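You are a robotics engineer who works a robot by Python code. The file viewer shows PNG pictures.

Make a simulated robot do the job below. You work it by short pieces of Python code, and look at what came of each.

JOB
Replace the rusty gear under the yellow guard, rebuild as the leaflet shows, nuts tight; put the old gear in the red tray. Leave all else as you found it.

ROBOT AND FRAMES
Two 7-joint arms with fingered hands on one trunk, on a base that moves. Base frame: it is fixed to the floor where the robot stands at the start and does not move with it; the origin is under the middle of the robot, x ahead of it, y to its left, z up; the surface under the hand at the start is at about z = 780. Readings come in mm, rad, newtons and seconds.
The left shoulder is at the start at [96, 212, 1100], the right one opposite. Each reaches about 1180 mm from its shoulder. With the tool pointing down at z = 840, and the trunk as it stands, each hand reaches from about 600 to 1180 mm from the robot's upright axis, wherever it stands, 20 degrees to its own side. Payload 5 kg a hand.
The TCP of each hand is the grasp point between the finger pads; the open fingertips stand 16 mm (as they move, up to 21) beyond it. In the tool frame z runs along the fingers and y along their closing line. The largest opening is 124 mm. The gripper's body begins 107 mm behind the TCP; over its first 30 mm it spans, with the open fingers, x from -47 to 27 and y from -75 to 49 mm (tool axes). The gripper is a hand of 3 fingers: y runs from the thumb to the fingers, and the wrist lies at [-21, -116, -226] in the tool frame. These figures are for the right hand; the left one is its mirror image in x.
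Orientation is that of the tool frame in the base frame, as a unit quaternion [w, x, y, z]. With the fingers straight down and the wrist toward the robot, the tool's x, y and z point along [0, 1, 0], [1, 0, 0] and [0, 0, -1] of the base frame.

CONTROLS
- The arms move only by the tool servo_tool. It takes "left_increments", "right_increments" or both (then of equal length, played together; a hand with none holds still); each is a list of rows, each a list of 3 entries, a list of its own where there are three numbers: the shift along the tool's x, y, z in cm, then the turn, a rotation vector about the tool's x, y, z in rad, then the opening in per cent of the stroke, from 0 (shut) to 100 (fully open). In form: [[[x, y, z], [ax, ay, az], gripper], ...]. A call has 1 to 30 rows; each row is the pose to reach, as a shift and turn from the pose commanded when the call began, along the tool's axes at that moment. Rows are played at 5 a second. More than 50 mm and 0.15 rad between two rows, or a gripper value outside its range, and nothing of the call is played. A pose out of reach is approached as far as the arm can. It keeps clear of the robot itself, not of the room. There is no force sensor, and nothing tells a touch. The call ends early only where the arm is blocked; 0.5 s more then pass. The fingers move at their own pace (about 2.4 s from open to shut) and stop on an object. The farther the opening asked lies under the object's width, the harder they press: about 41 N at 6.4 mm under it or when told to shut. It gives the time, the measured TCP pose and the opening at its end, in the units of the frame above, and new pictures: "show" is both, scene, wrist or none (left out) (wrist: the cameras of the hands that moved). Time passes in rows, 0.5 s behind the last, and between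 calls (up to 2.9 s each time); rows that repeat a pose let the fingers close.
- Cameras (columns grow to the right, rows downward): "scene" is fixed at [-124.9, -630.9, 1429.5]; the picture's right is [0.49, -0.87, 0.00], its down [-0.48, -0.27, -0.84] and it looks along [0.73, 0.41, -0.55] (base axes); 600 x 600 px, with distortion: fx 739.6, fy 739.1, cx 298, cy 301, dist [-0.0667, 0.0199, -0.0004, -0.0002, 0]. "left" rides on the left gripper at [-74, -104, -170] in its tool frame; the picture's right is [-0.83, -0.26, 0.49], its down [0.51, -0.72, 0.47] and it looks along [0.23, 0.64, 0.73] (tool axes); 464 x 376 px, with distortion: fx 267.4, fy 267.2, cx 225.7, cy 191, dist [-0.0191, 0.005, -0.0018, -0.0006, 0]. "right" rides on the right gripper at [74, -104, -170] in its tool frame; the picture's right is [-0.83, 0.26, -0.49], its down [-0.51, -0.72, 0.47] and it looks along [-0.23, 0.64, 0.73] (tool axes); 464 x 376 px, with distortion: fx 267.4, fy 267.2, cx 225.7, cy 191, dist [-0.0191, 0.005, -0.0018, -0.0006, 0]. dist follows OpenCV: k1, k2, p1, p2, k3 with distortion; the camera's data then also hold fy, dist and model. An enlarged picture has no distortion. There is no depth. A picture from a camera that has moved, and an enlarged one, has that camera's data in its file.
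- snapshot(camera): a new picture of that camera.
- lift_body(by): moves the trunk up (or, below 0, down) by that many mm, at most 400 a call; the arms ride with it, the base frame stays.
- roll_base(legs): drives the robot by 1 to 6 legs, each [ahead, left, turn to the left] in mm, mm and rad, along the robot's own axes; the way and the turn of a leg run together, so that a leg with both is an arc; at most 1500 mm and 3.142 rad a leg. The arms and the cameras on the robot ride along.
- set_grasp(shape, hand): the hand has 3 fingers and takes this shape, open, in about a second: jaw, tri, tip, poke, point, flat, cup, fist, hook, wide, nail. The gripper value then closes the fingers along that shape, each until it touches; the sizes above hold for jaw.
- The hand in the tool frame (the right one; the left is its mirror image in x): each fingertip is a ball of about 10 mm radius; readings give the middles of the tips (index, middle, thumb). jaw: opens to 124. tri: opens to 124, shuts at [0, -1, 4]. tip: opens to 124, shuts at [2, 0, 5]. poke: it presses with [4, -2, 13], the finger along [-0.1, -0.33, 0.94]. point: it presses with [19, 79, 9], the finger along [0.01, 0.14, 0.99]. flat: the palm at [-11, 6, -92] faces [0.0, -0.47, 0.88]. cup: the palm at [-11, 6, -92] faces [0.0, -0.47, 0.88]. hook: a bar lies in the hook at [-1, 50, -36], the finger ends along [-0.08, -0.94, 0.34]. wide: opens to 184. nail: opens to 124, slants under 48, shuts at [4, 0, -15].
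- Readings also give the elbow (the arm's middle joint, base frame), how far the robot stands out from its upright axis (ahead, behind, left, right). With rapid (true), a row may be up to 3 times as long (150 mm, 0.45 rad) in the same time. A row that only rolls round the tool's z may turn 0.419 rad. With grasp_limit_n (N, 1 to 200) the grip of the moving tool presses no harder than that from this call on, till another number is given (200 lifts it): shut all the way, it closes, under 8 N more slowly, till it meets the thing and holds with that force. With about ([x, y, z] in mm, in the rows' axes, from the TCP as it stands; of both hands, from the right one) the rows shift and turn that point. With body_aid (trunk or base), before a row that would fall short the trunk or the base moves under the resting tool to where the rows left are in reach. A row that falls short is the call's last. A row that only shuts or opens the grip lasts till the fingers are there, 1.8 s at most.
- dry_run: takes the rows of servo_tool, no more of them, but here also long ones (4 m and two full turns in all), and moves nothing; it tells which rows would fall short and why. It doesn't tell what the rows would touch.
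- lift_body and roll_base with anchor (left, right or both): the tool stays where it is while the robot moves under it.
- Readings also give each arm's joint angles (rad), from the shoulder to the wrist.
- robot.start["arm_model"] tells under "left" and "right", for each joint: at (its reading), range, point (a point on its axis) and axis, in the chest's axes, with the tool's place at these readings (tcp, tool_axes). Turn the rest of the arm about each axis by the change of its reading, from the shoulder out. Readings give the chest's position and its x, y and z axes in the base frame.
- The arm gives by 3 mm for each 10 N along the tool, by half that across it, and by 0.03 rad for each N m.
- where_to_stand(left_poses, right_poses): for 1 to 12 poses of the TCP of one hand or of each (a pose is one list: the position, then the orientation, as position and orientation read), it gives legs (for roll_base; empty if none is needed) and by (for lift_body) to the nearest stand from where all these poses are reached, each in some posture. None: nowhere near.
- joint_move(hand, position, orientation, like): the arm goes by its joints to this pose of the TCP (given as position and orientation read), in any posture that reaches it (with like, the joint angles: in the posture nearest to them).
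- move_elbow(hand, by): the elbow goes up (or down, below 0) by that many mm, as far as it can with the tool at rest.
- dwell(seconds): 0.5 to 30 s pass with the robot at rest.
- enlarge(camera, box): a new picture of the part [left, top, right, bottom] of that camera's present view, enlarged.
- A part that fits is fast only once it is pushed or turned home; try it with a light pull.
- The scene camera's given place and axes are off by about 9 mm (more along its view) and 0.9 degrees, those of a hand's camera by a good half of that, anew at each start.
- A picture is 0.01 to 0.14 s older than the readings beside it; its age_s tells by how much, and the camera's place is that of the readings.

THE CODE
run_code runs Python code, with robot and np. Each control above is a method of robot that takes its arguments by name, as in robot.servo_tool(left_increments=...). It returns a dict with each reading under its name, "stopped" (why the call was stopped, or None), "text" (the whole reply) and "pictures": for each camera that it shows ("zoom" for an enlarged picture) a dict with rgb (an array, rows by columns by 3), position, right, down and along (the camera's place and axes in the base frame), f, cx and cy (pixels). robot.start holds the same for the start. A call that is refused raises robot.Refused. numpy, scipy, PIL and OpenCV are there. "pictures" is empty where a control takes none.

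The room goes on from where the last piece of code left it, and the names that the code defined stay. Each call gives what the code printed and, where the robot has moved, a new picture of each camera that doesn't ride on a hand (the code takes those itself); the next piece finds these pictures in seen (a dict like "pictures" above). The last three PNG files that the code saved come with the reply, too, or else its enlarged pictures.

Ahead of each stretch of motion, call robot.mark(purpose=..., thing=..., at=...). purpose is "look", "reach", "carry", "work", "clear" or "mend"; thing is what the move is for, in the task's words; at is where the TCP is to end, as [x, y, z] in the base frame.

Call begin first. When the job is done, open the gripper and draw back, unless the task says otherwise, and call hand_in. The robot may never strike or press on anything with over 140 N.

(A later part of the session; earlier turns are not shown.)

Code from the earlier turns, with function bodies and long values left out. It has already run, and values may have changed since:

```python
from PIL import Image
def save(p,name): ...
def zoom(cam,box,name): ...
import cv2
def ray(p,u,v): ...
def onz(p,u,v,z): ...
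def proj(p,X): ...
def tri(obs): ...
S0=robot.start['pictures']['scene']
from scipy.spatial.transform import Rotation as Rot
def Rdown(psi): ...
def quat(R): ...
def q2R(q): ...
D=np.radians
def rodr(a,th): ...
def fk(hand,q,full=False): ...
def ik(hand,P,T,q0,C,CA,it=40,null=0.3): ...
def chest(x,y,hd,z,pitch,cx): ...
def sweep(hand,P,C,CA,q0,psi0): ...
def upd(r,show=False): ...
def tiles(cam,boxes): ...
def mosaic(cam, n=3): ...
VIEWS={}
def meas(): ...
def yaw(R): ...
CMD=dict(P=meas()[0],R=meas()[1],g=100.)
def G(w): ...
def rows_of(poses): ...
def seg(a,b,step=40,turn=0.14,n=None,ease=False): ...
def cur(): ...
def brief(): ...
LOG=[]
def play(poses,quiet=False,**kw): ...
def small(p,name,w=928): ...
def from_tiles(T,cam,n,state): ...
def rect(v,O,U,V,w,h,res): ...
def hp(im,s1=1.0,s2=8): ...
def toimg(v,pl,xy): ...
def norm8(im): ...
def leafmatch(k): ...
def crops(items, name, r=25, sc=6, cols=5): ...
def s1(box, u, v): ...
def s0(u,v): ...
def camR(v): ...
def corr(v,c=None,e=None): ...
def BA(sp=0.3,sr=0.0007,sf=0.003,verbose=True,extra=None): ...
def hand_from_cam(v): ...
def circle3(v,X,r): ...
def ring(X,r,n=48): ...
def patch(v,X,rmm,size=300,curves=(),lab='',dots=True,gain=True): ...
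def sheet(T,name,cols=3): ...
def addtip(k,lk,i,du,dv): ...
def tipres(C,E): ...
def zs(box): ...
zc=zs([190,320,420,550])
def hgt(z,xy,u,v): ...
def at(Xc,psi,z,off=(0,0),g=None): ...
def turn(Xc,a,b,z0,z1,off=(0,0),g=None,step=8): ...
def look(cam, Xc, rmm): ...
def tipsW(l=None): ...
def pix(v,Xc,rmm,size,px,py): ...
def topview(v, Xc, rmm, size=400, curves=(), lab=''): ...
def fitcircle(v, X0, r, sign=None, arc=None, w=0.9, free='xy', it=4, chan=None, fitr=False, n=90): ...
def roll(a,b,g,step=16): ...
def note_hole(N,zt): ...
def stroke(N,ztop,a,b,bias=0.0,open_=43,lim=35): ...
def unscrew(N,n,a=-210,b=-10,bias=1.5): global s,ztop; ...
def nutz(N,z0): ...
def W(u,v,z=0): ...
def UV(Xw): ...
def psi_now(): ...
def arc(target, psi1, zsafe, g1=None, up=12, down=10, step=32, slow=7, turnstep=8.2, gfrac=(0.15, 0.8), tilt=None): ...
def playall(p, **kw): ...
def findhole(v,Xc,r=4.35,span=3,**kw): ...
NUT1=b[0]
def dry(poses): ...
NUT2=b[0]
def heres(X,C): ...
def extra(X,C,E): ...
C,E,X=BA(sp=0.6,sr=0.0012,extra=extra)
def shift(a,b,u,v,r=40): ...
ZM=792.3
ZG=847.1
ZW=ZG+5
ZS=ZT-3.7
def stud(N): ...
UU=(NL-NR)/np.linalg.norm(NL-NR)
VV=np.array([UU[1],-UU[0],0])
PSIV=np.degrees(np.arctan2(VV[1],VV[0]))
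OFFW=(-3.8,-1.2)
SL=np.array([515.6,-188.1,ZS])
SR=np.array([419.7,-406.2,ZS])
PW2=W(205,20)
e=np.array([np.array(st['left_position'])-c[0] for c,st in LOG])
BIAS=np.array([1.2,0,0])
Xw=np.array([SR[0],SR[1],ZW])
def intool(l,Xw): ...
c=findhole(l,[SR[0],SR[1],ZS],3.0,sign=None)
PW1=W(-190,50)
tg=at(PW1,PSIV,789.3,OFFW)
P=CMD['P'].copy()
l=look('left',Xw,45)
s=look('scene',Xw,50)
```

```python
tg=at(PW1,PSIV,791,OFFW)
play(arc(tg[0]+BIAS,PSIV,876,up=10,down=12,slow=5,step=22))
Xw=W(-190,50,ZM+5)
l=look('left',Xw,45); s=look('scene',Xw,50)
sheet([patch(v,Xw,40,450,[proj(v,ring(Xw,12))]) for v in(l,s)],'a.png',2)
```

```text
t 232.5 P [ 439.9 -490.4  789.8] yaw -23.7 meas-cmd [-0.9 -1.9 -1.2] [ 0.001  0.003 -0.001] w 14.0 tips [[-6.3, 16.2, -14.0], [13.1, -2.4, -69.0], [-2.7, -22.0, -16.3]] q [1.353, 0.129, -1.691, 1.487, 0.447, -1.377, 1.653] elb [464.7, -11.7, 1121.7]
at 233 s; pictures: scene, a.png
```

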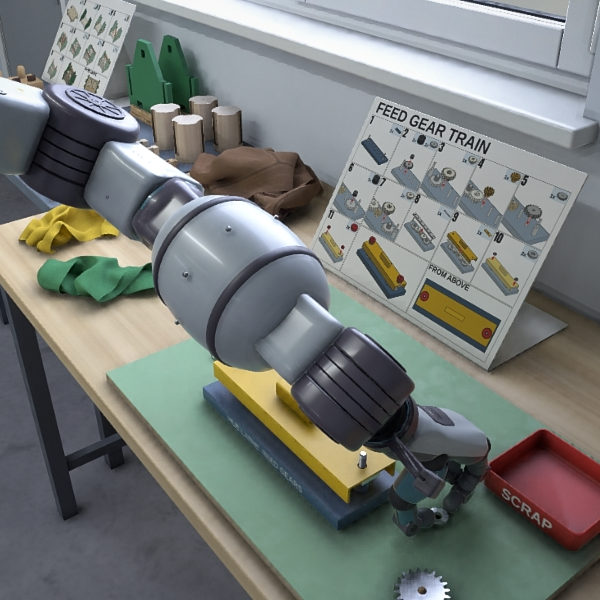

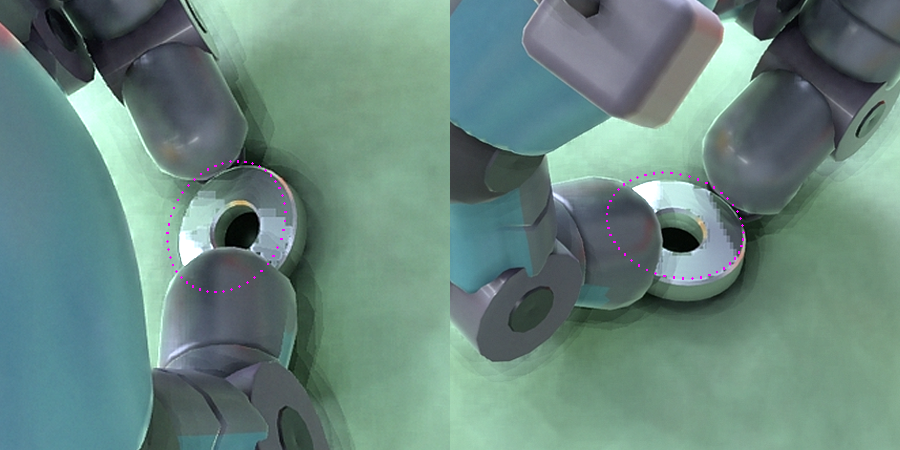

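```python
robot.mark(purpose='clear',thing='right washer',at=[float(x) for x in CMD['P']+[0,0,20]])
play([(CMD['P'].copy(),CMD['R'],G(36))],quiet=True)
SV=corr(VIEWS['S1']); zc2=corr(dict(zc,position=S0['position'],right=S0['right'],down=S0['down'],along=S0['along']))
b=onz(zc2,313,268,ZG); h=hgt(zc2,b,311,238); print(UV(b),h,[UV(onz(zc2,u,v,h)).round(1) for u,v in[(224,163),(241,151),(311,238),(337,228)]])
robot.mark(purpose='reach',thing='yellow guard',at=[float(x) for x in W(0,0,863)])
tg=at(W(0,0),PSIV,903,(0,0))
play(arc(tg[0]+BIAS,PSIV,903,up=16,down=0,slow=8,step=36),quiet=True)
upd(robot.set_grasp(shape='tri',hand='left')); CMD['g']=100.
tg=at(W(0,0),PSIV,884,(0,-0.5),G(30))
play(seg((CMD['P'],CMD['R'],G(30)),(tg[0]+BIAS,tg[1],tg[2]),n=8))
def box(u0,u1,v0,v1,z,n=14):
    c=[(u0,v0),(u1,v0),(u1,v1),(u0,v1),(u0,v0)]
    return np.array([W(a[0]+(b[0]-a[0])*t,a[1]+(b[1]-a[1])*t,z) for a,b in zip(c,c[1:]) for t in np.arange(n)/n])
Xw=W(0,0,h)
l=look('left',Xw,55); s=look('scene',Xw,55)
sheet([patch(v,Xw,55,500,[proj(v,box(-32,32,-6,6,h))]+[circle3(v,t,10) for t in tipsW(l)]) for v in(l,s)],'a.png',2)
```

```text
[-31.86282487  -4.54805489] 864.7382781653242 [array([34.8, -5.5]), array([37.2,  6.1]), array([-31.2,  -5.4]), array([-32.9,   8. ])]
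t 239.6 P [ 468.  -297.9  882.6] yaw -23.7 meas-cmd [-1.3 -0.3 -1.4] [ 0.     0.    -0.001] w 35.1 tips [[-11.4, 25.2, 3.4], [12.1, 25.9, 4.5], [0.4, -26.4, 3.1]] q [1.428, 0.553, -1.669, 2.026, 0.478, -1.492, 1.663] elb [528.2, 176.9, 1177.0]
at 240 s; pictures: scene, a.png
```

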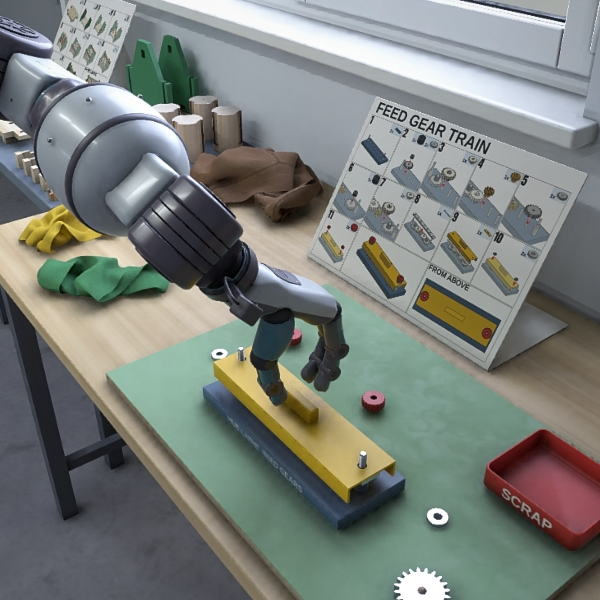

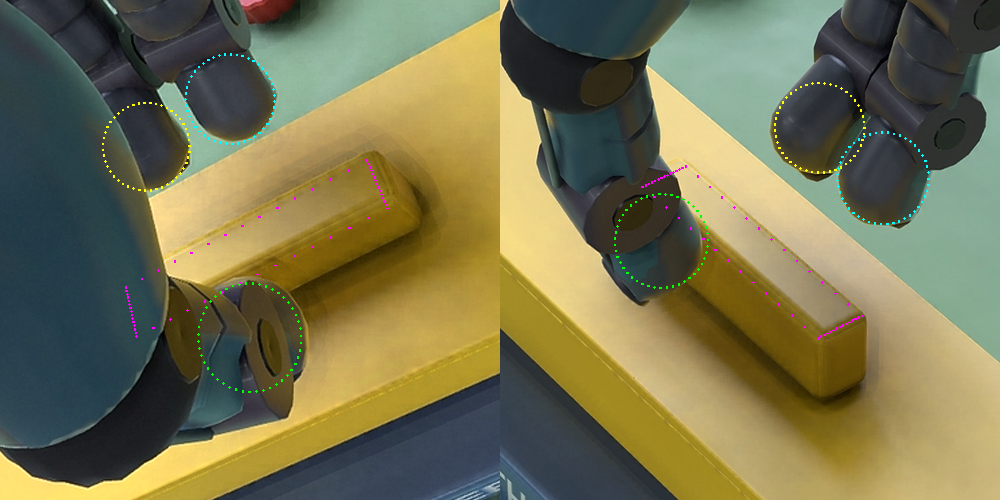

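```python
P=CMD['P'].copy(); P[2]=864.3
play(seg(cur(),(P,CMD['R'],CMD['g']),n=2)+[(P,CMD['R'],0)]*3,grasp_limit_n=30)
VIEWS['Lg0']=mosaic('left',4); GUARD_CMD=cur()
PG=W(80,205); tg=at(PG,PSIV,0,(0,-0.5))
robot.mark(purpose='carry',thing='yellow guard, to the mat',at=[float(tg[0][0]),float(tg[0][1]),832.])
P=CMD['P'].copy(); P[2]+=26
play(seg(cur(),(P,CMD['R'],0),step=4.5))
VIEWS['Lg1']=mosaic('left',4)
small(VIEWS['Lg0'],'a.png',700); small(VIEWS['Lg1'],'b.png',700)
zoom('scene',[190,310,420,540],'c.png');
```

```text
t 241.9 P [ 468.4 -296.3  864.5] yaw -23.7 meas-cmd [-0.9  1.3  0.2] [ 0.     0.    -0.001] w 9.1 tips [[-11.4, 12.8, 3.2], [11.6, 13.3, 4.0], [-1.2, -15.2, 3.3]] q [1.415, 0.55, -1.691, 2.004, 0.456, -1.468, 1.676] elb [526.0, 175.2, 1167.6]
t 243.5 P [ 466.4 -296.5  890.2] yaw -23.7 meas-cmd [-2.9  1.1 -0.1] [ 0.     0.    -0.001] w 8.7 tips [[-12.8, 12.8, 5.1], [11.6, 13.3, 4.0], [-1.2, -15.2, 3.3]] q [1.436, 0.559, -1.662, 2.037, 0.489, -1.501, 1.66] elb [528.4, 177.4, 1179.2]
at 243 s; pictures: scene, a.png, b.png, c.png
```

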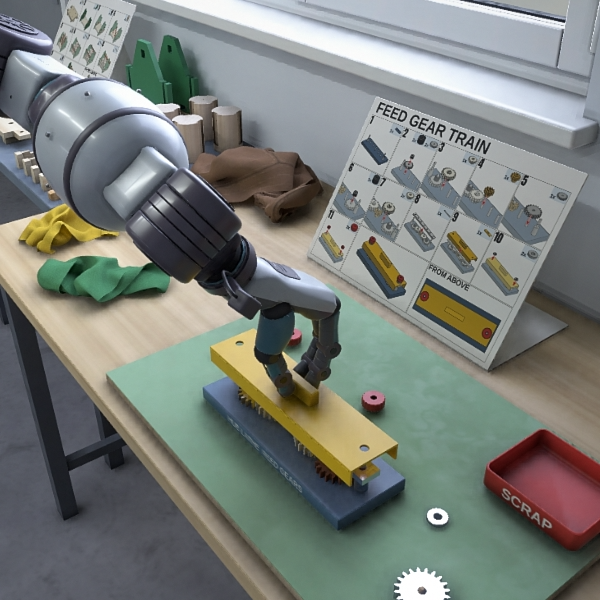

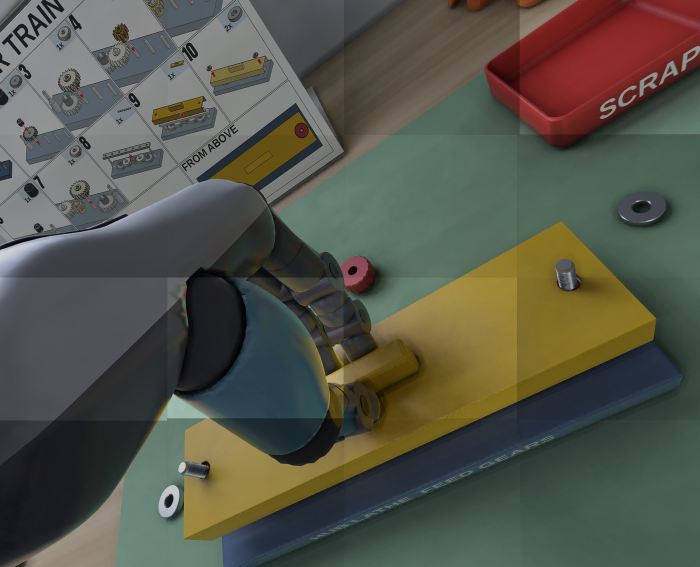

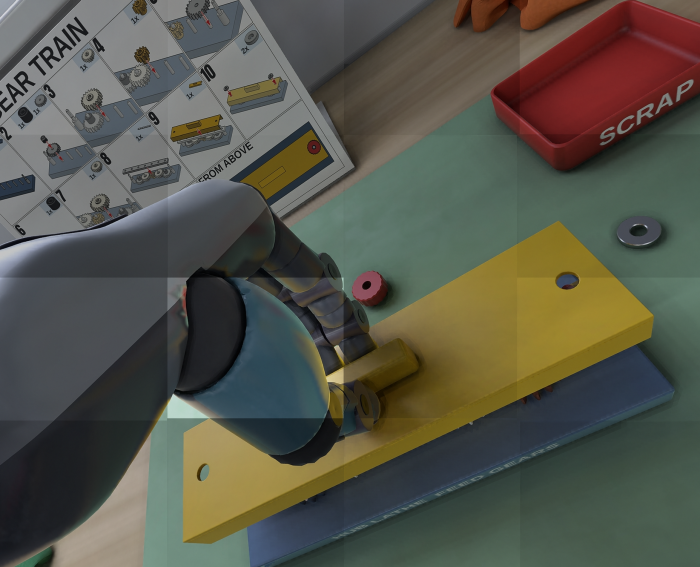

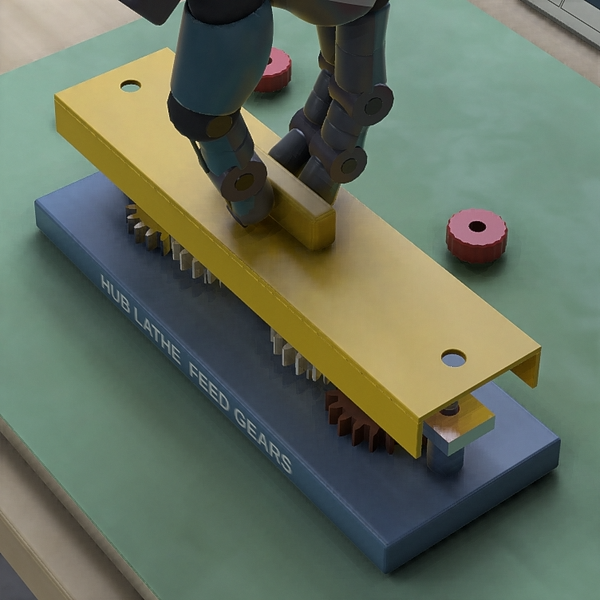

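```python
tgP=GUARD_CMD[0]+80*UU+205*VV; tgP[2]=832.0
play(arc(tgP,PSIV,918,up=24,down=16,slow=8,step=26))
GUARD_SET=cur()
VIEWS['Lg2']=mosaic('left',4); small(VIEWS['Lg2'],'a.png',700)
zoom('scene',[200,330,410,540],'c.png'); zoom('scene',[290,420,390,520],'b.png');
```

```text
t 247.3 P [ 687.7 -307.6  831.8] yaw -23.7 meas-cmd [-1.4 -0.8 -0.2] [-0.002 -0.001 -0.001] w 8.4 tips [[-12.6, 12.5, 4.9], [11.5, 13.2, 3.9], [-1.2, -15.2, 3.3]] q [1.452, 0.562, -1.634, 1.527, 0.597, -1.073, 1.356] elb [530.7, 180.5, 1188.4]
at 247 s; pictures: scene, a.png, c.png, b.png
```

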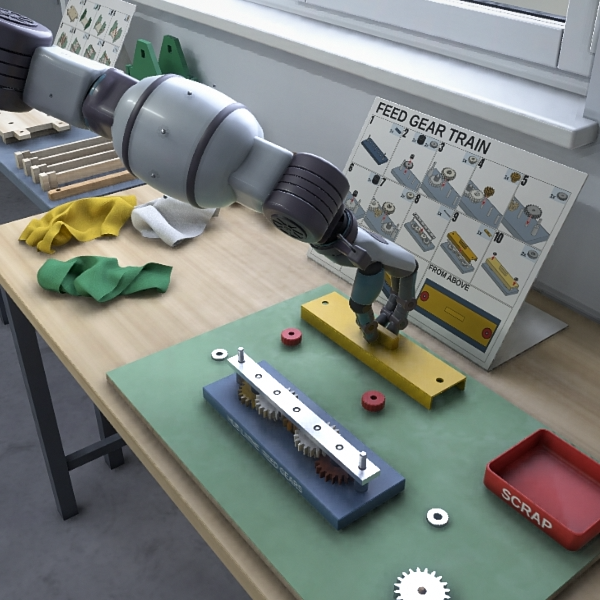

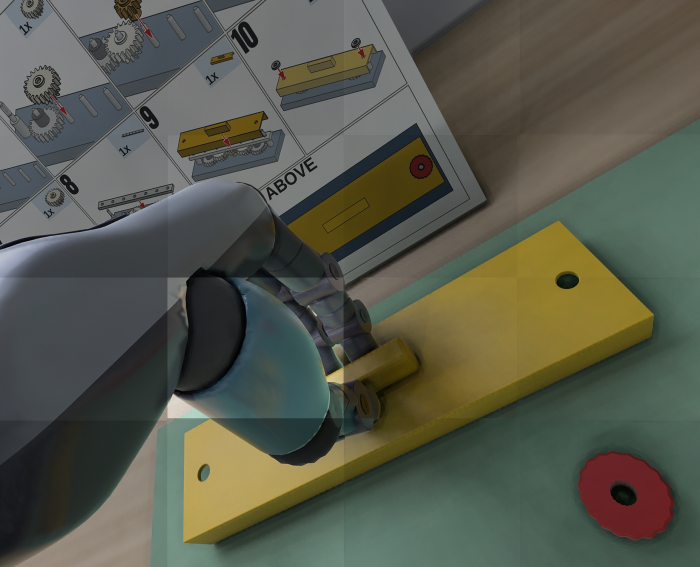

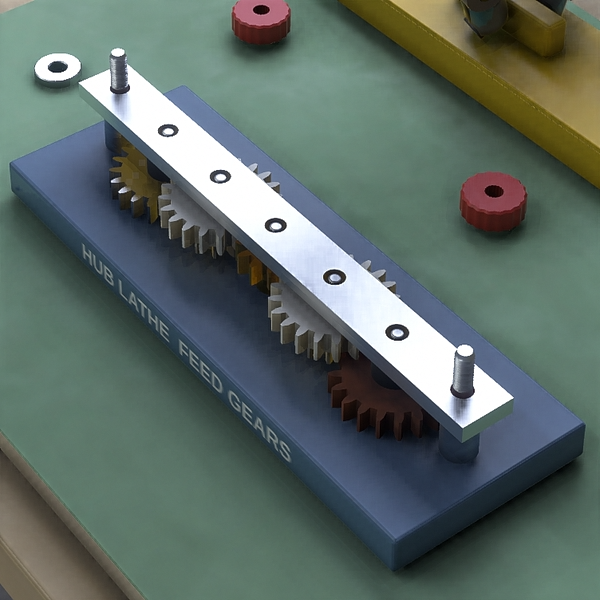

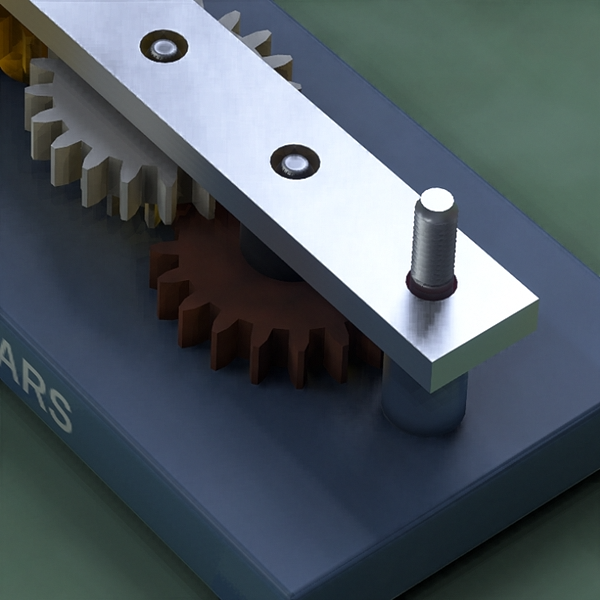

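```python
robot.mark(purpose='clear',thing='yellow guard',at=[float(x) for x in CMD['P']+[0,0,25]])
play([(CMD['P'].copy(),CMD['R'],G(38))],quiet=True)
VIEWS['S8']=mosaic('scene',6); S8=corr(VIEWS['S8'])
ZB=ZG-3
za=zs([290,420,390,520]); zc=zs([200,330,410,540])
for n,(u,v) in dict(NR=(431,363),FR=(539,299)).items(): print(n,UV(onz(za,u,v,ZB)).round(1))
print('NL',UV(onz(zc,79,84,ZB)).round(1),'thick',ZB-hgt(za,onz(za,431,363,ZB),430,393))
PINS=[]
for u,v in[(168,130),(220,176),(275,225),(334,277),(397,332)]:
    c=onz(zc,u,v,ZB); c,r,q=fitcircle(S8,c,4.5,1,fitr=True); PINS.append(c); print(UV(c).round(2),round(r,2),q)
for N in(SL,SR):
    c,r,q=fitcircle(S8,N,3,-1); print('stud',UV(c).round(2),q)
T=[]
P4,P5=PINS[3],PINS[4]
def rg(P,r,z): return ring([P[0],P[1],z],r,90)
T.append(patch(S8,[P4[0],P4[1],826],36,560,[proj(S8,rg(P4,27.5,832.3)),proj(S8,rg(P4,27.5,822.3))]))
T.append(patch(S8,[P5[0],P5[1],820],36,560,[proj(S8,rg(P5,27.5,820.3)),proj(S8,rg(P5,27.5,810.3))]))
sheet(T,'a.png',2)
T=[patch(S8,[P[0],P[1],824],36,560) for P in(PINS[0],PINS[2])]; sheet(T,'b.png',2)
```

```text
NR [-134.   -13.9]
FR [-134.1   12.2]
NL [133.1 -13.4] thick 7.582125635866987
[80.39 -0.11] 4.7 0.9666666666666667
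[40.35 -0.19] 4.7 1.0
[ 0.3  -0.27] 4.69 1.0
[-39.74  -0.36] 4.72 1.0
[-79.8   -0.45] 4.72 1.0
stud [119.51  -0.17] 0.9888888888888889
stud [-118.69   -0.36] 0.9777777777777777
at 249 s; pictures: scene, a.png, b.png
```

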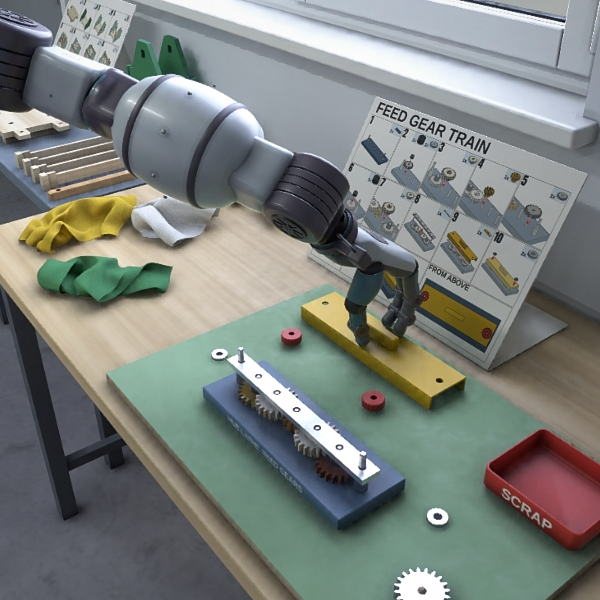

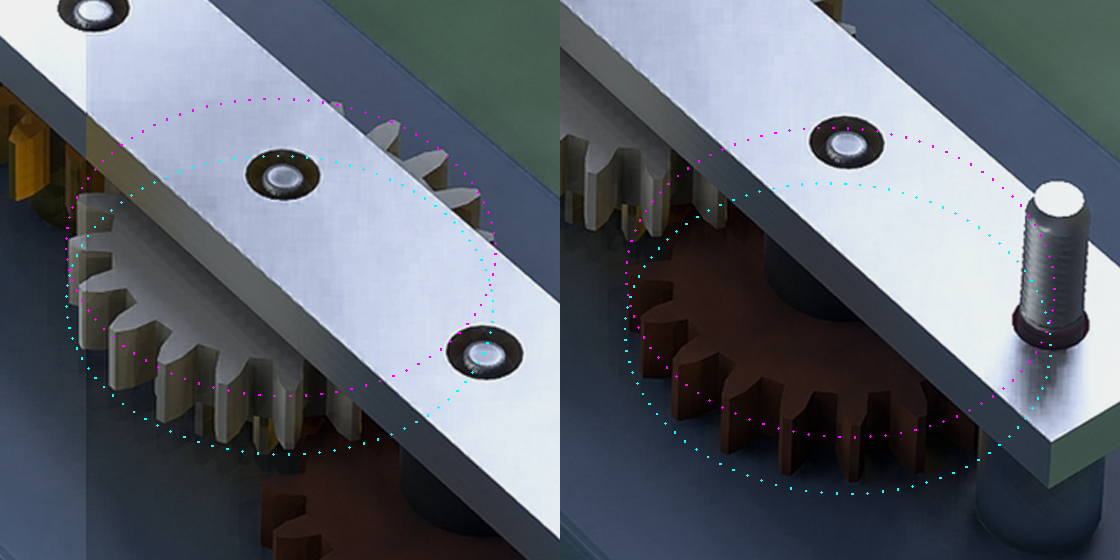

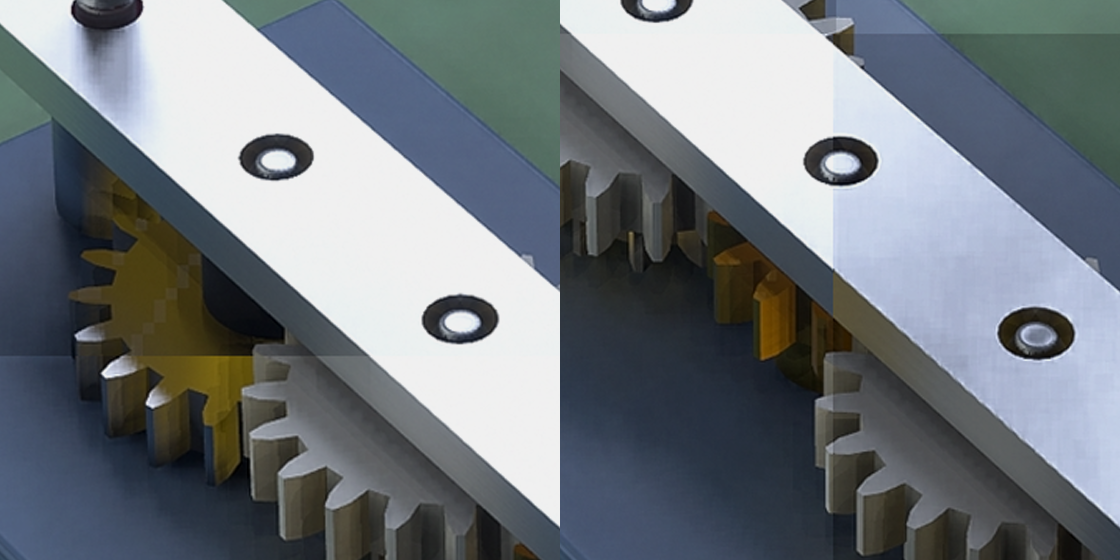

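```python
tg=at(W(0.2,-0.3),PSIV,848,(0,-0.8))
robot.mark(purpose='reach',thing='bar over the gears',at=[float(x) for x in tg[0]])
play(arc(tg[0]+BIAS,PSIV,885,g1=G(42),up=22,down=14,slow=11,step=36))
VIEWS['Lb0']=mosaic('left',4); lb=corr(VIEWS['Lb0']); lb['raw']=VIEWS['Lb0']
for u in(-40,-80):
    c=findhole(lb,W(u,0,ZB),4.7,chan=[1,1,1]); print(u,c[1],UV(c[0]).round(2),intool(lb,c[0]).round(2))
small(VIEWS['Lb0'],'b.png',928)
Xw=W(0,0,840); l=look('left',Xw,55); s=look('scene',Xw,55)
sheet([patch(v,Xw,50,500,[proj(v,box(-133.5,133.5,-13,13,ZB,60))]+[circle3(v,t,10) for t in tipsW(l)]) for v in(l,s)],'a.png',2)
```

```text
t 251.8 P [ 470.  -295.5  848.8] yaw -23.7 meas-cmd [0.7 1.9 0.8] [ 0.001  0.003 -0.001] w 42.8 tips [[-12.9, 30.2, 5.7], [12.1, 30.3, 5.3], [0.4, -30.8, 3.5]] q [1.389, 0.55, -1.691, 1.986, 0.429, -1.454, 1.672] elb [523.0, 180.0, 1158.8]
-40 1.0 [-39.85   0.72] [-41.92  -0.57   5.11]
-80 1.0 [-80.25   0.6 ] [-82.32  -0.73   5.11]
at 252 s; pictures: scene, b.png, a.png
```

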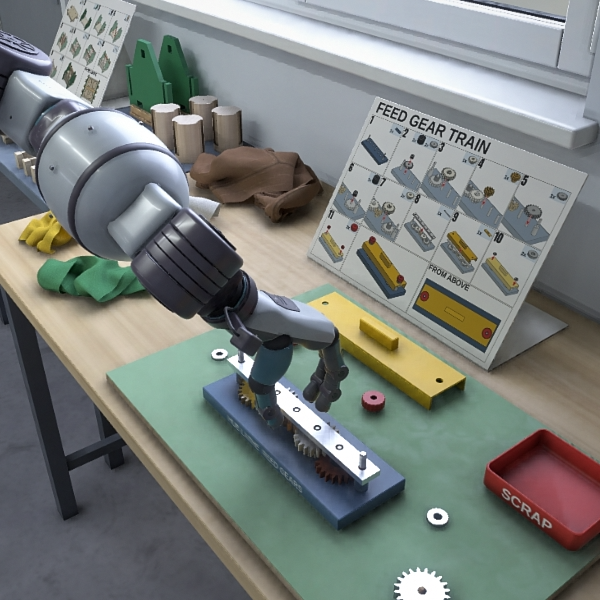

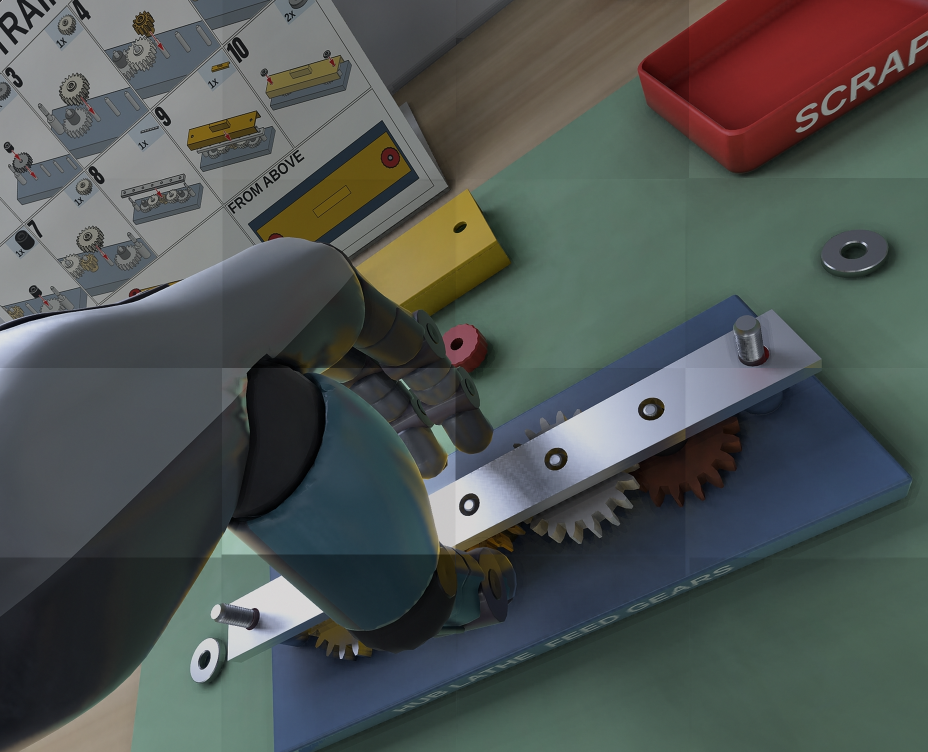

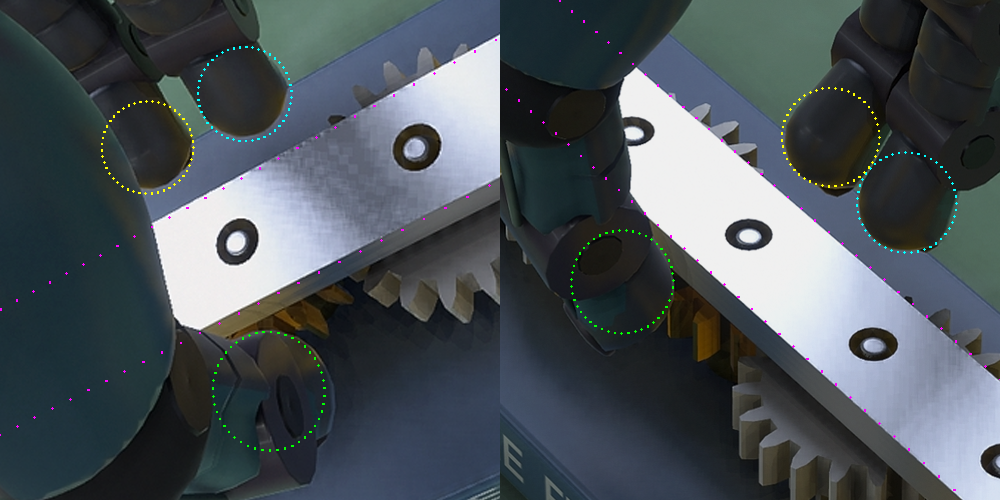

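```python
P=CMD['P']-1.2*UU; P[2]=845.0
play(seg(cur(),(P,CMD['R'],CMD['g']),n=2)+[(P,CMD['R'],0)]*3,grasp_limit_n=30)
VIEWS['Lb1']=mosaic('left',4); BAR_CMD=cur()
l=look('left',Xw,55); s=look('scene',Xw,55)
sheet([patch(v,Xw,50,450,[proj(v,box(-133.5,133.5,-13,13,ZB,60))]) for v in(l,s)],'a.png',2)
tgP=BAR_CMD[0]+80*UU+119.5*VV
robot.mark(purpose='carry',thing='bar, to rest on the two nuts',at=[float(tgP[0]),float(tgP[1]),817.])
P=CMD['P'].copy(); P[2]+=12
play(seg(cur(),(P,CMD['R'],0),step=3))
VIEWS['Lb2']=mosaic('left',4); small(VIEWS['Lb2'],'b.png',700)
zoom('scene',[200,330,410,540],'c.png');
```

```text
t 254.1 P [ 468.2 -297.1  844.6] yaw -23.7 meas-cmd [-0.7  1.4 -0.4] [-0.002 -0.001 -0.001] w 18.7 tips [[-12.1, 17.4, 4.7], [11.3, 17.2, 5.0], [0.1, -22.8, 3.1]] q [1.384, 0.545, -1.691, 1.979, 0.424, -1.452, 1.674] elb [518.7, 178.6, 1154.0]
t 255.4 P [ 468.1 -298.7  855.2] yaw -23.6 meas-cmd [-0.8 -0.2 -1.8] [ 0.001  0.003 -0.003] w 18.1 tips [[-12.8, 17.1, 5.0], [11.3, 17.2, 5.0], [0.3, -23.1, 3.0]] q [1.393, 0.546, -1.679, 1.993, 0.438, -1.468, 1.667] elb [521.8, 175.6, 1162.0]
at 255 s; pictures: scene, a.png, b.png, c.png
```

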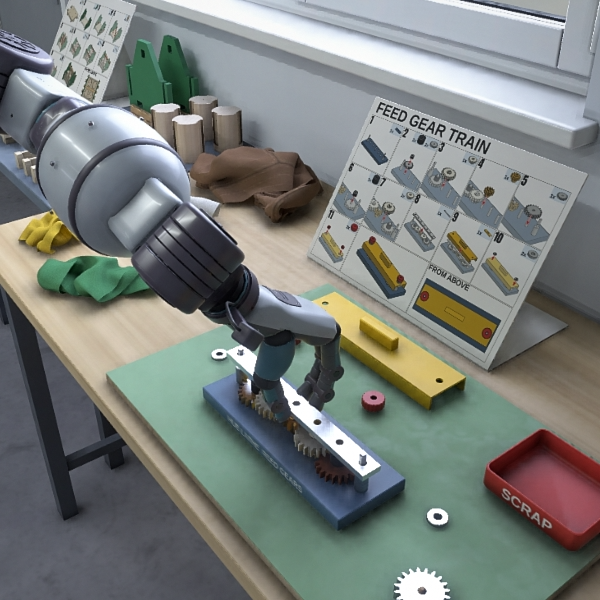

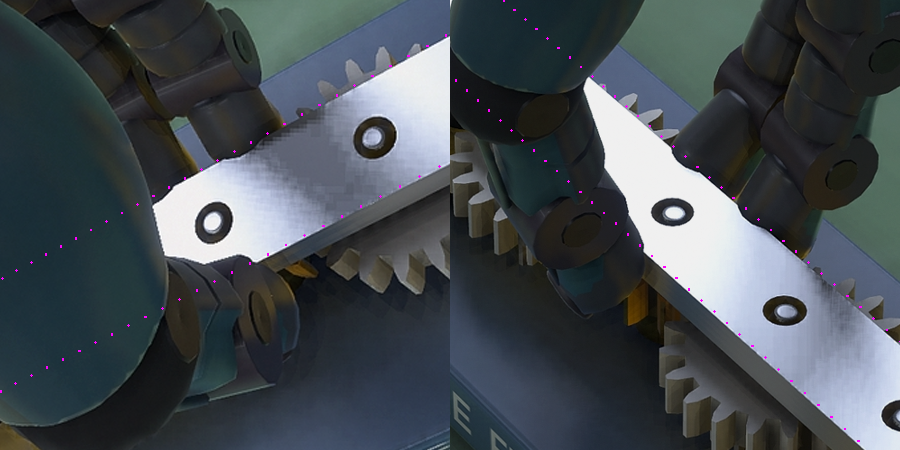

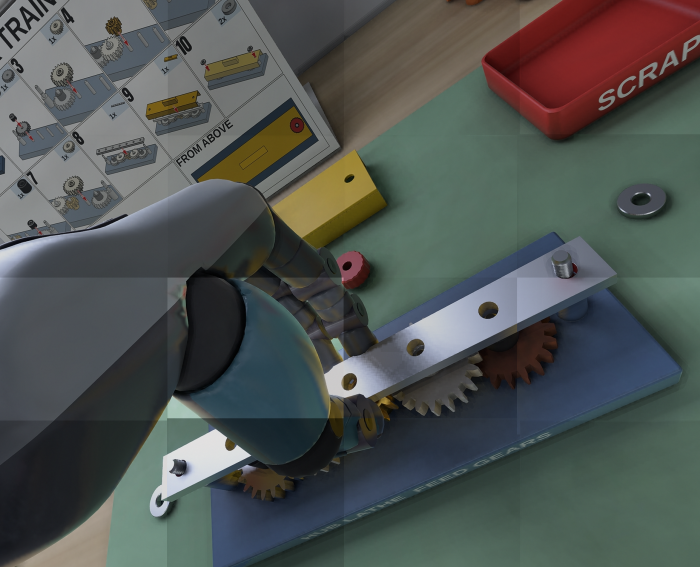

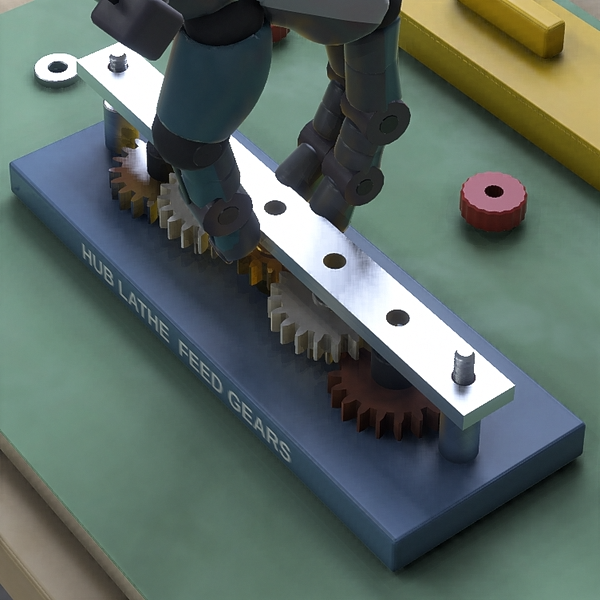

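```python
NUT1=findhole(S8,[NUT1[0],NUT1[1],ZM+16])[0]; NUT2=findhole(S8,[NUT2[0],NUT2[1],ZM+16])[0]; print(UV(NUT1),UV(NUT2))
m=(UV(NUT1)+UV(NUT2))/2
tgP=BAR_CMD[0]+m[0]*UU+m[1]*VV; tgP[2]=817.3
P=CMD['P'].copy(); P[2]+=18
p=seg(cur(),(P,CMD['R'],0),step=3.6); c0=cur(); CMD['P']=P
p+=arc(tgP,PSIV,888,up=6,down=12,slow=6,step=22); CMD['P']=c0[0]
play(p); BAR_SET=cur()
VIEWS['Lb3']=mosaic('left',4); small(VIEWS['Lb3'],'b.png',700)
zoom('scene',[240,280,420,460],'c.png');
```

```text
[ -8.23322166 118.55800999] [171.38591429 119.80304259]
t 259.4 P [ 610.5 -272.2  816.5] yaw -23.7 meas-cmd [-0.3 -0.4 -0.8] [ 0.001  0.003 -0.001] w 17.4 tips [[-12.7, 17.7, 5.6], [12.0, 17.2, 4.8], [-0.2, -22.1, 3.3]] q [1.396, 0.635, -1.658, 1.742, 0.489, -1.173, 1.487] elb [524.6, 218.4, 1171.3]
at 259 s; pictures: scene, b.png, c.png
```

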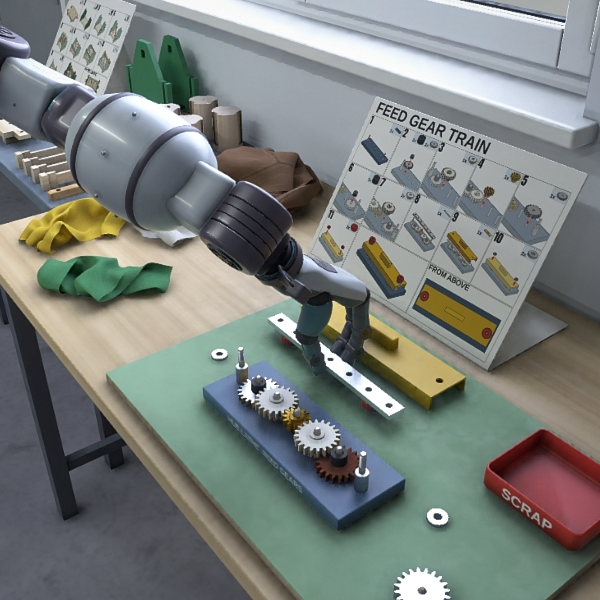

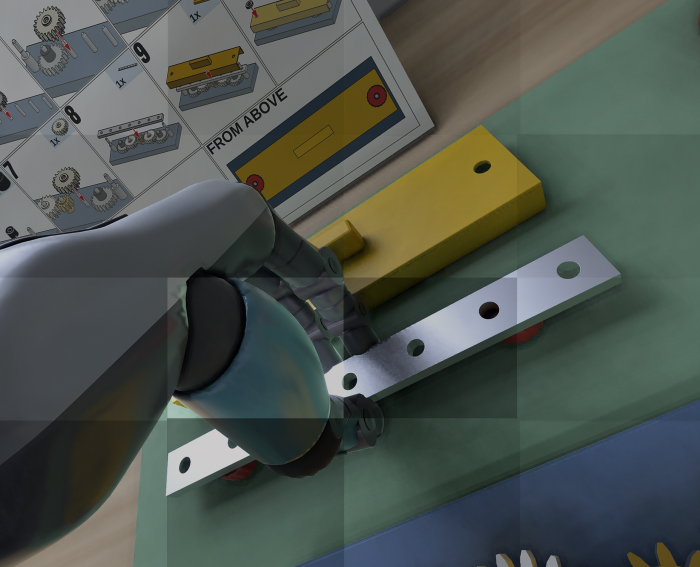

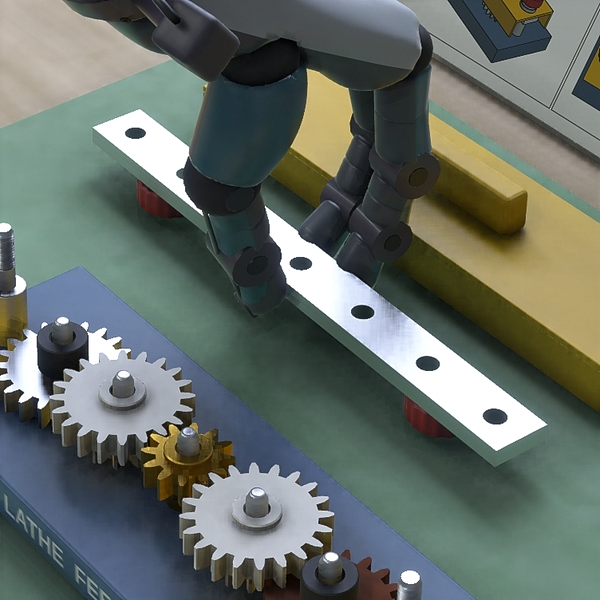

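```python
robot.mark(purpose='clear',thing='bar',at=[float(x) for x in CMD['P']+[0,0,25]])
play([(CMD['P'].copy(),CMD['R'],G(38))],quiet=True)
VIEWS['S9']=mosaic('scene',6); S9=corr(VIEWS['S9'])
ZP=843.5
for i in range(5):
    c=findhole(S9,[PINS[i][0],PINS[i][1],ZP],2.0,span=1.5,sign=-1,chan=[1,1,1]); print(i,UV(c[0]).round(2),c[1])
for i,z in[(3,835.3),(4,835.3)]:
    print(fitcircle(S9,[PINS[i][0],PINS[i][1],z],4.7,None,fitr=True,arc=(100,320)), fitcircle(S9,[PINS[i][0],PINS[i][1],z],9.5,None,fitr=True,w=1.5))
def gear_outline(Xc,N,ph,rt,z=None):
    a=np.radians(ph+360/N*np.arange(N)); return np.stack([Xc[0]+rt*np.cos(a),Xc[1]+rt*np.sin(a),np.full(N,Xc[2] if z is None else z)],1)
PEG=X['peg'].copy()
T=[topview(S9,[PINS[3][0],PINS[3][1],833.3],34,450,[rg(PINS[3],27.5,833.3)]),topview(S9,[PINS[4][0],PINS[4][1],821.3],34,450,[rg(PINS[4],27.5,821.3)]),
   topview(S9,[PINS[2][0],PINS[2][1],833.3],34,450,[rg(PINS[2],17.5,833.3)]),topview(corr(VIEWS['L3']),[PEG[0],PEG[1],809],34,450,[rg(PEG,27.5,809)])]
sheet(T,'a.png',2)
zoom('scene',[280,400,380,500],'b.png')
Image.fromarray(np.hstack([patch(corr(VIEWS[k]),[PEG[0],PEG[1],805],40,450,[proj(corr(VIEWS[k]),rg(PEG,27.5,809))]) for k in('L3','L4')])).save('c.png')
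```

```text
0 [80.2  -0.01] 0.8222222222222222
1 [40.2  -0.11] 0.9222222222222223
2 [ 0.24 -0.14] 0.8111111111111111
3 [-39.89  -0.21] 0.9444444444444444
4 [-79.84  -0.17] 0.8444444444444444
(array([ 451.85459076, -333.35878328,  835.3       ]), np.float64(4.857415315029431), 1.0) (array([ 451.22683498, -333.6513553 ,  835.3       ]), np.float64(8.887299659658925), 0.4777777777777778)
(array([ 435.54267091, -370.14246467,  835.3       ]), np.float64(5.174379378667018), 0.7) (array([ 435.56281842, -370.13144105,  835.3       ]), np.float64(9.52199107412181), 0.7222222222222222)
at 261 s; pictures: scene, a.png, b.png, c.png
```

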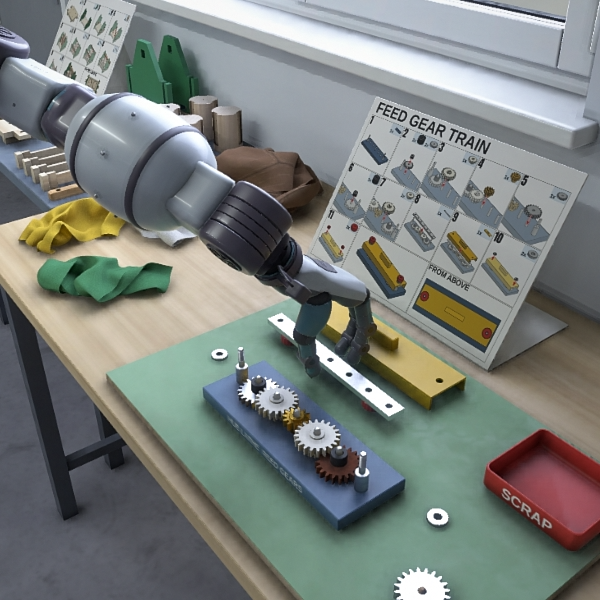

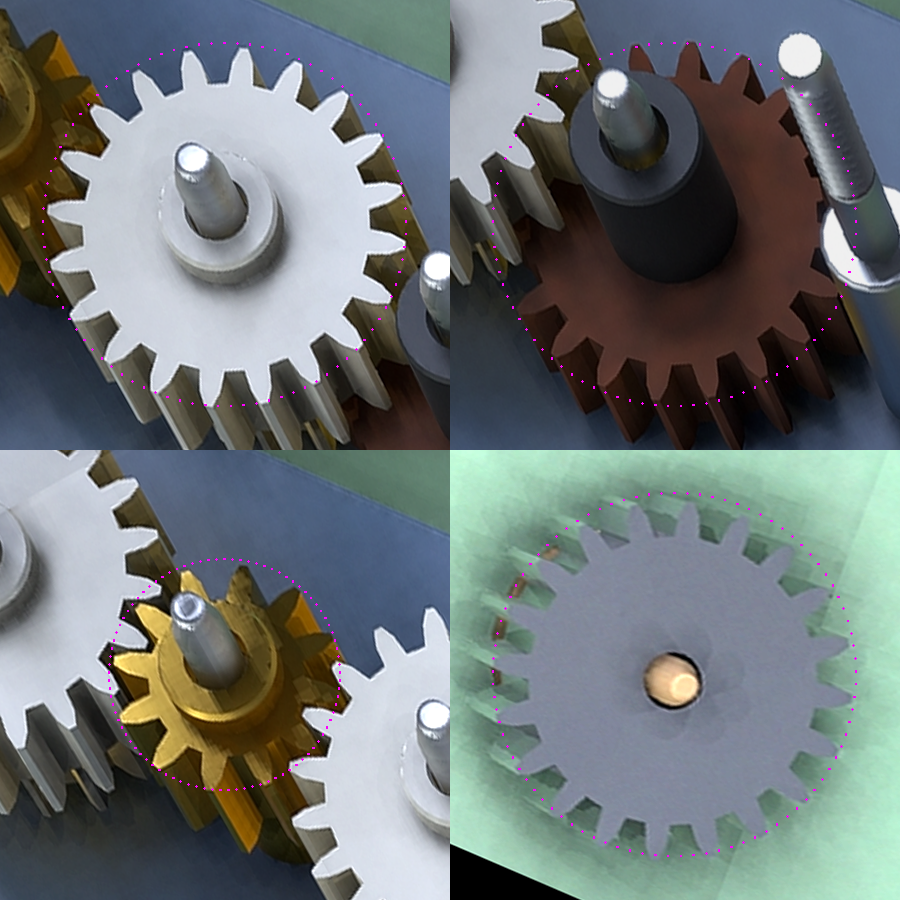

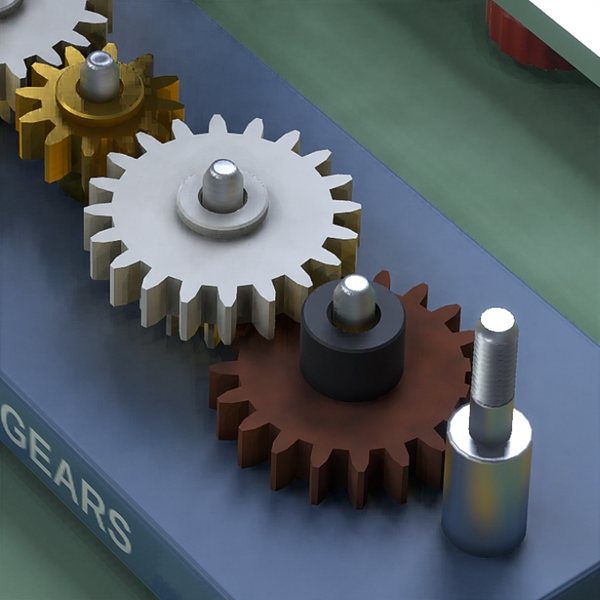

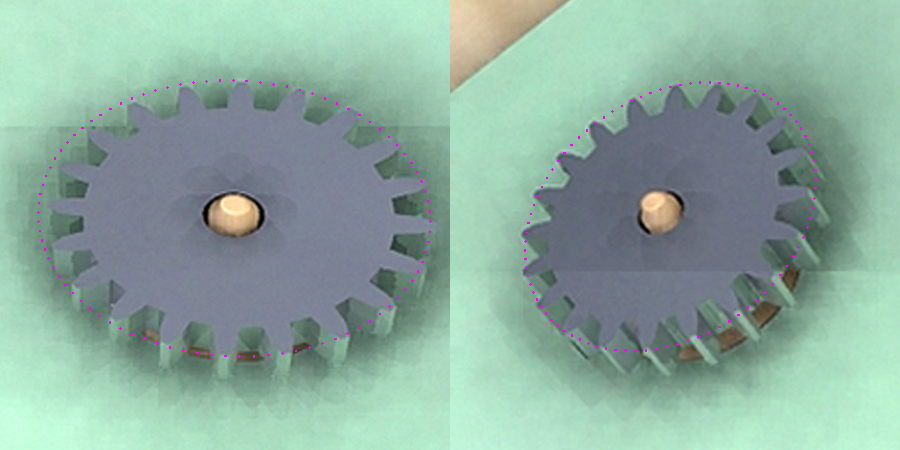

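```python
from scipy.optimize import minimize
from scipy.ndimage import map_coordinates
def gear_pts(N):
    rp=1.25*N; pts=[];nr=[]
    prof=[(-2.8,1.72),(-2.0,1.68),(-1.2,1.56),(-.4,1.37),(.4,1.13),(1.2,.86),(1.8,.62)]
    for k in range(N):
        a=2*np.pi*k/N; e=np.array([np.cos(a),np.sin(a)]); t=np.array([-e[1],e[0]])
        for dr,h in prof:
            for sg in(1,-1): pts.append((rp+dr)*e+sg*h*t); n=sg*t+0.27*e; nr.append(n/np.linalg.norm(n))
        pts.append((rp+2.1)*e); nr.append(e)
        for o in(-.08,.08):
            b=a+np.pi/N+o*2*np.pi/N; e2=np.array([np.cos(b),np.sin(b)]); pts.append((rp-3.3)*e2); nr.append(e2)
    return np.array(pts),np.array(nr)
def gear_curve(c,N,ph):
    p,_=gear_pts(N); R=Rot.from_euler('z',D(ph)).as_matrix(); return np.c_[p,0*p[:,0]]@R.T+c
def fitgear(v,c0,N=20,ph0=None,span=2.0,arcs=None,fixxy=False):
    im=cv2.GaussianBlur(np.log(np.asarray(v['rgb']).astype('float32')+10),(0,0),0.7)
    p,n=gear_pts(N); p=np.c_[p,0*p[:,0]]; n=np.c_[n,0*n[:,0]]
    def samp(Xw):
        uv=proj(v,Xw).astype('float32'); return cv2.remap(im,uv[None,:,0],uv[None,:,1],cv2.INTER_LINEAR)[0]
    def score(x,d=0.3):
        R=Rot.from_euler('z',D(x[2])).as_matrix(); P=p@R.T; Nn=n@R.T
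        if arcs is not None:
            a=(np.degrees(np.arctan2(P[:,1],P[:,0]))-arcs[0])%360; m=a<(arcs[1]-arcs[0]); P=P[m];Nn=Nn[m]
        P=P+[c0[0]+(0 if fixxy else x[0]),c0[1]+(0 if fixxy else x[1]),c0[2]]
        i1=samp(P-d*Nn); o1=samp(P+d*Nn); i2=samp(P-(d+.45)*Nn)
        g=np.linalg.norm(i1-o1,axis=1); flat=np.linalg.norm(i1-i2,axis=1)
        return -(np.tanh(g/0.35)-0.7*np.tanh(flat/0.35)).mean()
    phs=np.arange(0,360/N,1.0) if ph0 is None else ph0+np.arange(-3,3.1,1)
    gr=[0] if fixxy else np.arange(-span,span+.01,.5)
    best=min(((score((a,b,f),0.4),(a,b,f)) for a in gr for b in gr for f in phs))
    x=np.array(best[1]); so=minimize(score,x,method='Nelder-Mead',options=dict(initial_simplex=np.vstack([x,x+np.diag([.25,.25,.5])]),xatol=.01,fatol=1e-4))
    x=so.x; return np.array([c0[0]+(0 if fixxy else x[0]),c0[1]+(0 if fixxy else x[1]),c0[2]]),x[2]%(360/N),-so.fun
def PZ(P,z): return np.array([P[0],P[1],z],float)
res={}
T=[]
for nm,v,c,N in[('cream',S9,PZ(PINS[3],833.3),20),('rusty',S9,PZ(PINS[4],821.3),20),('brass',S9,PZ(PINS[2],833.3),12),('new',corr(VIEWS['L3']),PZ(PEG,809.8),20),('new4',corr(VIEWS['L4']),PZ(PEG,809.8),20),('newS',S9,PZ(PEG,809.8),20)]:
    res[nm]=fitgear(v,c,N); print(nm,UV(res[nm][0]).round(2),round(res[nm][1],2),round(res[nm][2],2))
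    T.append(topview(v,c,31,400,[gear_curve(res[nm][0],N,res[nm][1])],nm))
sheet(T,'a.png',3)
PH0=dict(res)
```

```text
cream [-40.07  -0.65] 12.29 0.95
rusty [-79.31  -0.07] 12.22 0.6
brass [-0.19 -0.62] 21.21 0.67
new [-254.74  -41.03] 12.24 0.45
new4 [-255.4   -39.34] 12.29 0.41
newS [-255.06  -40.46] 12.33 0.56
at 261 s; pictures: a.png
```

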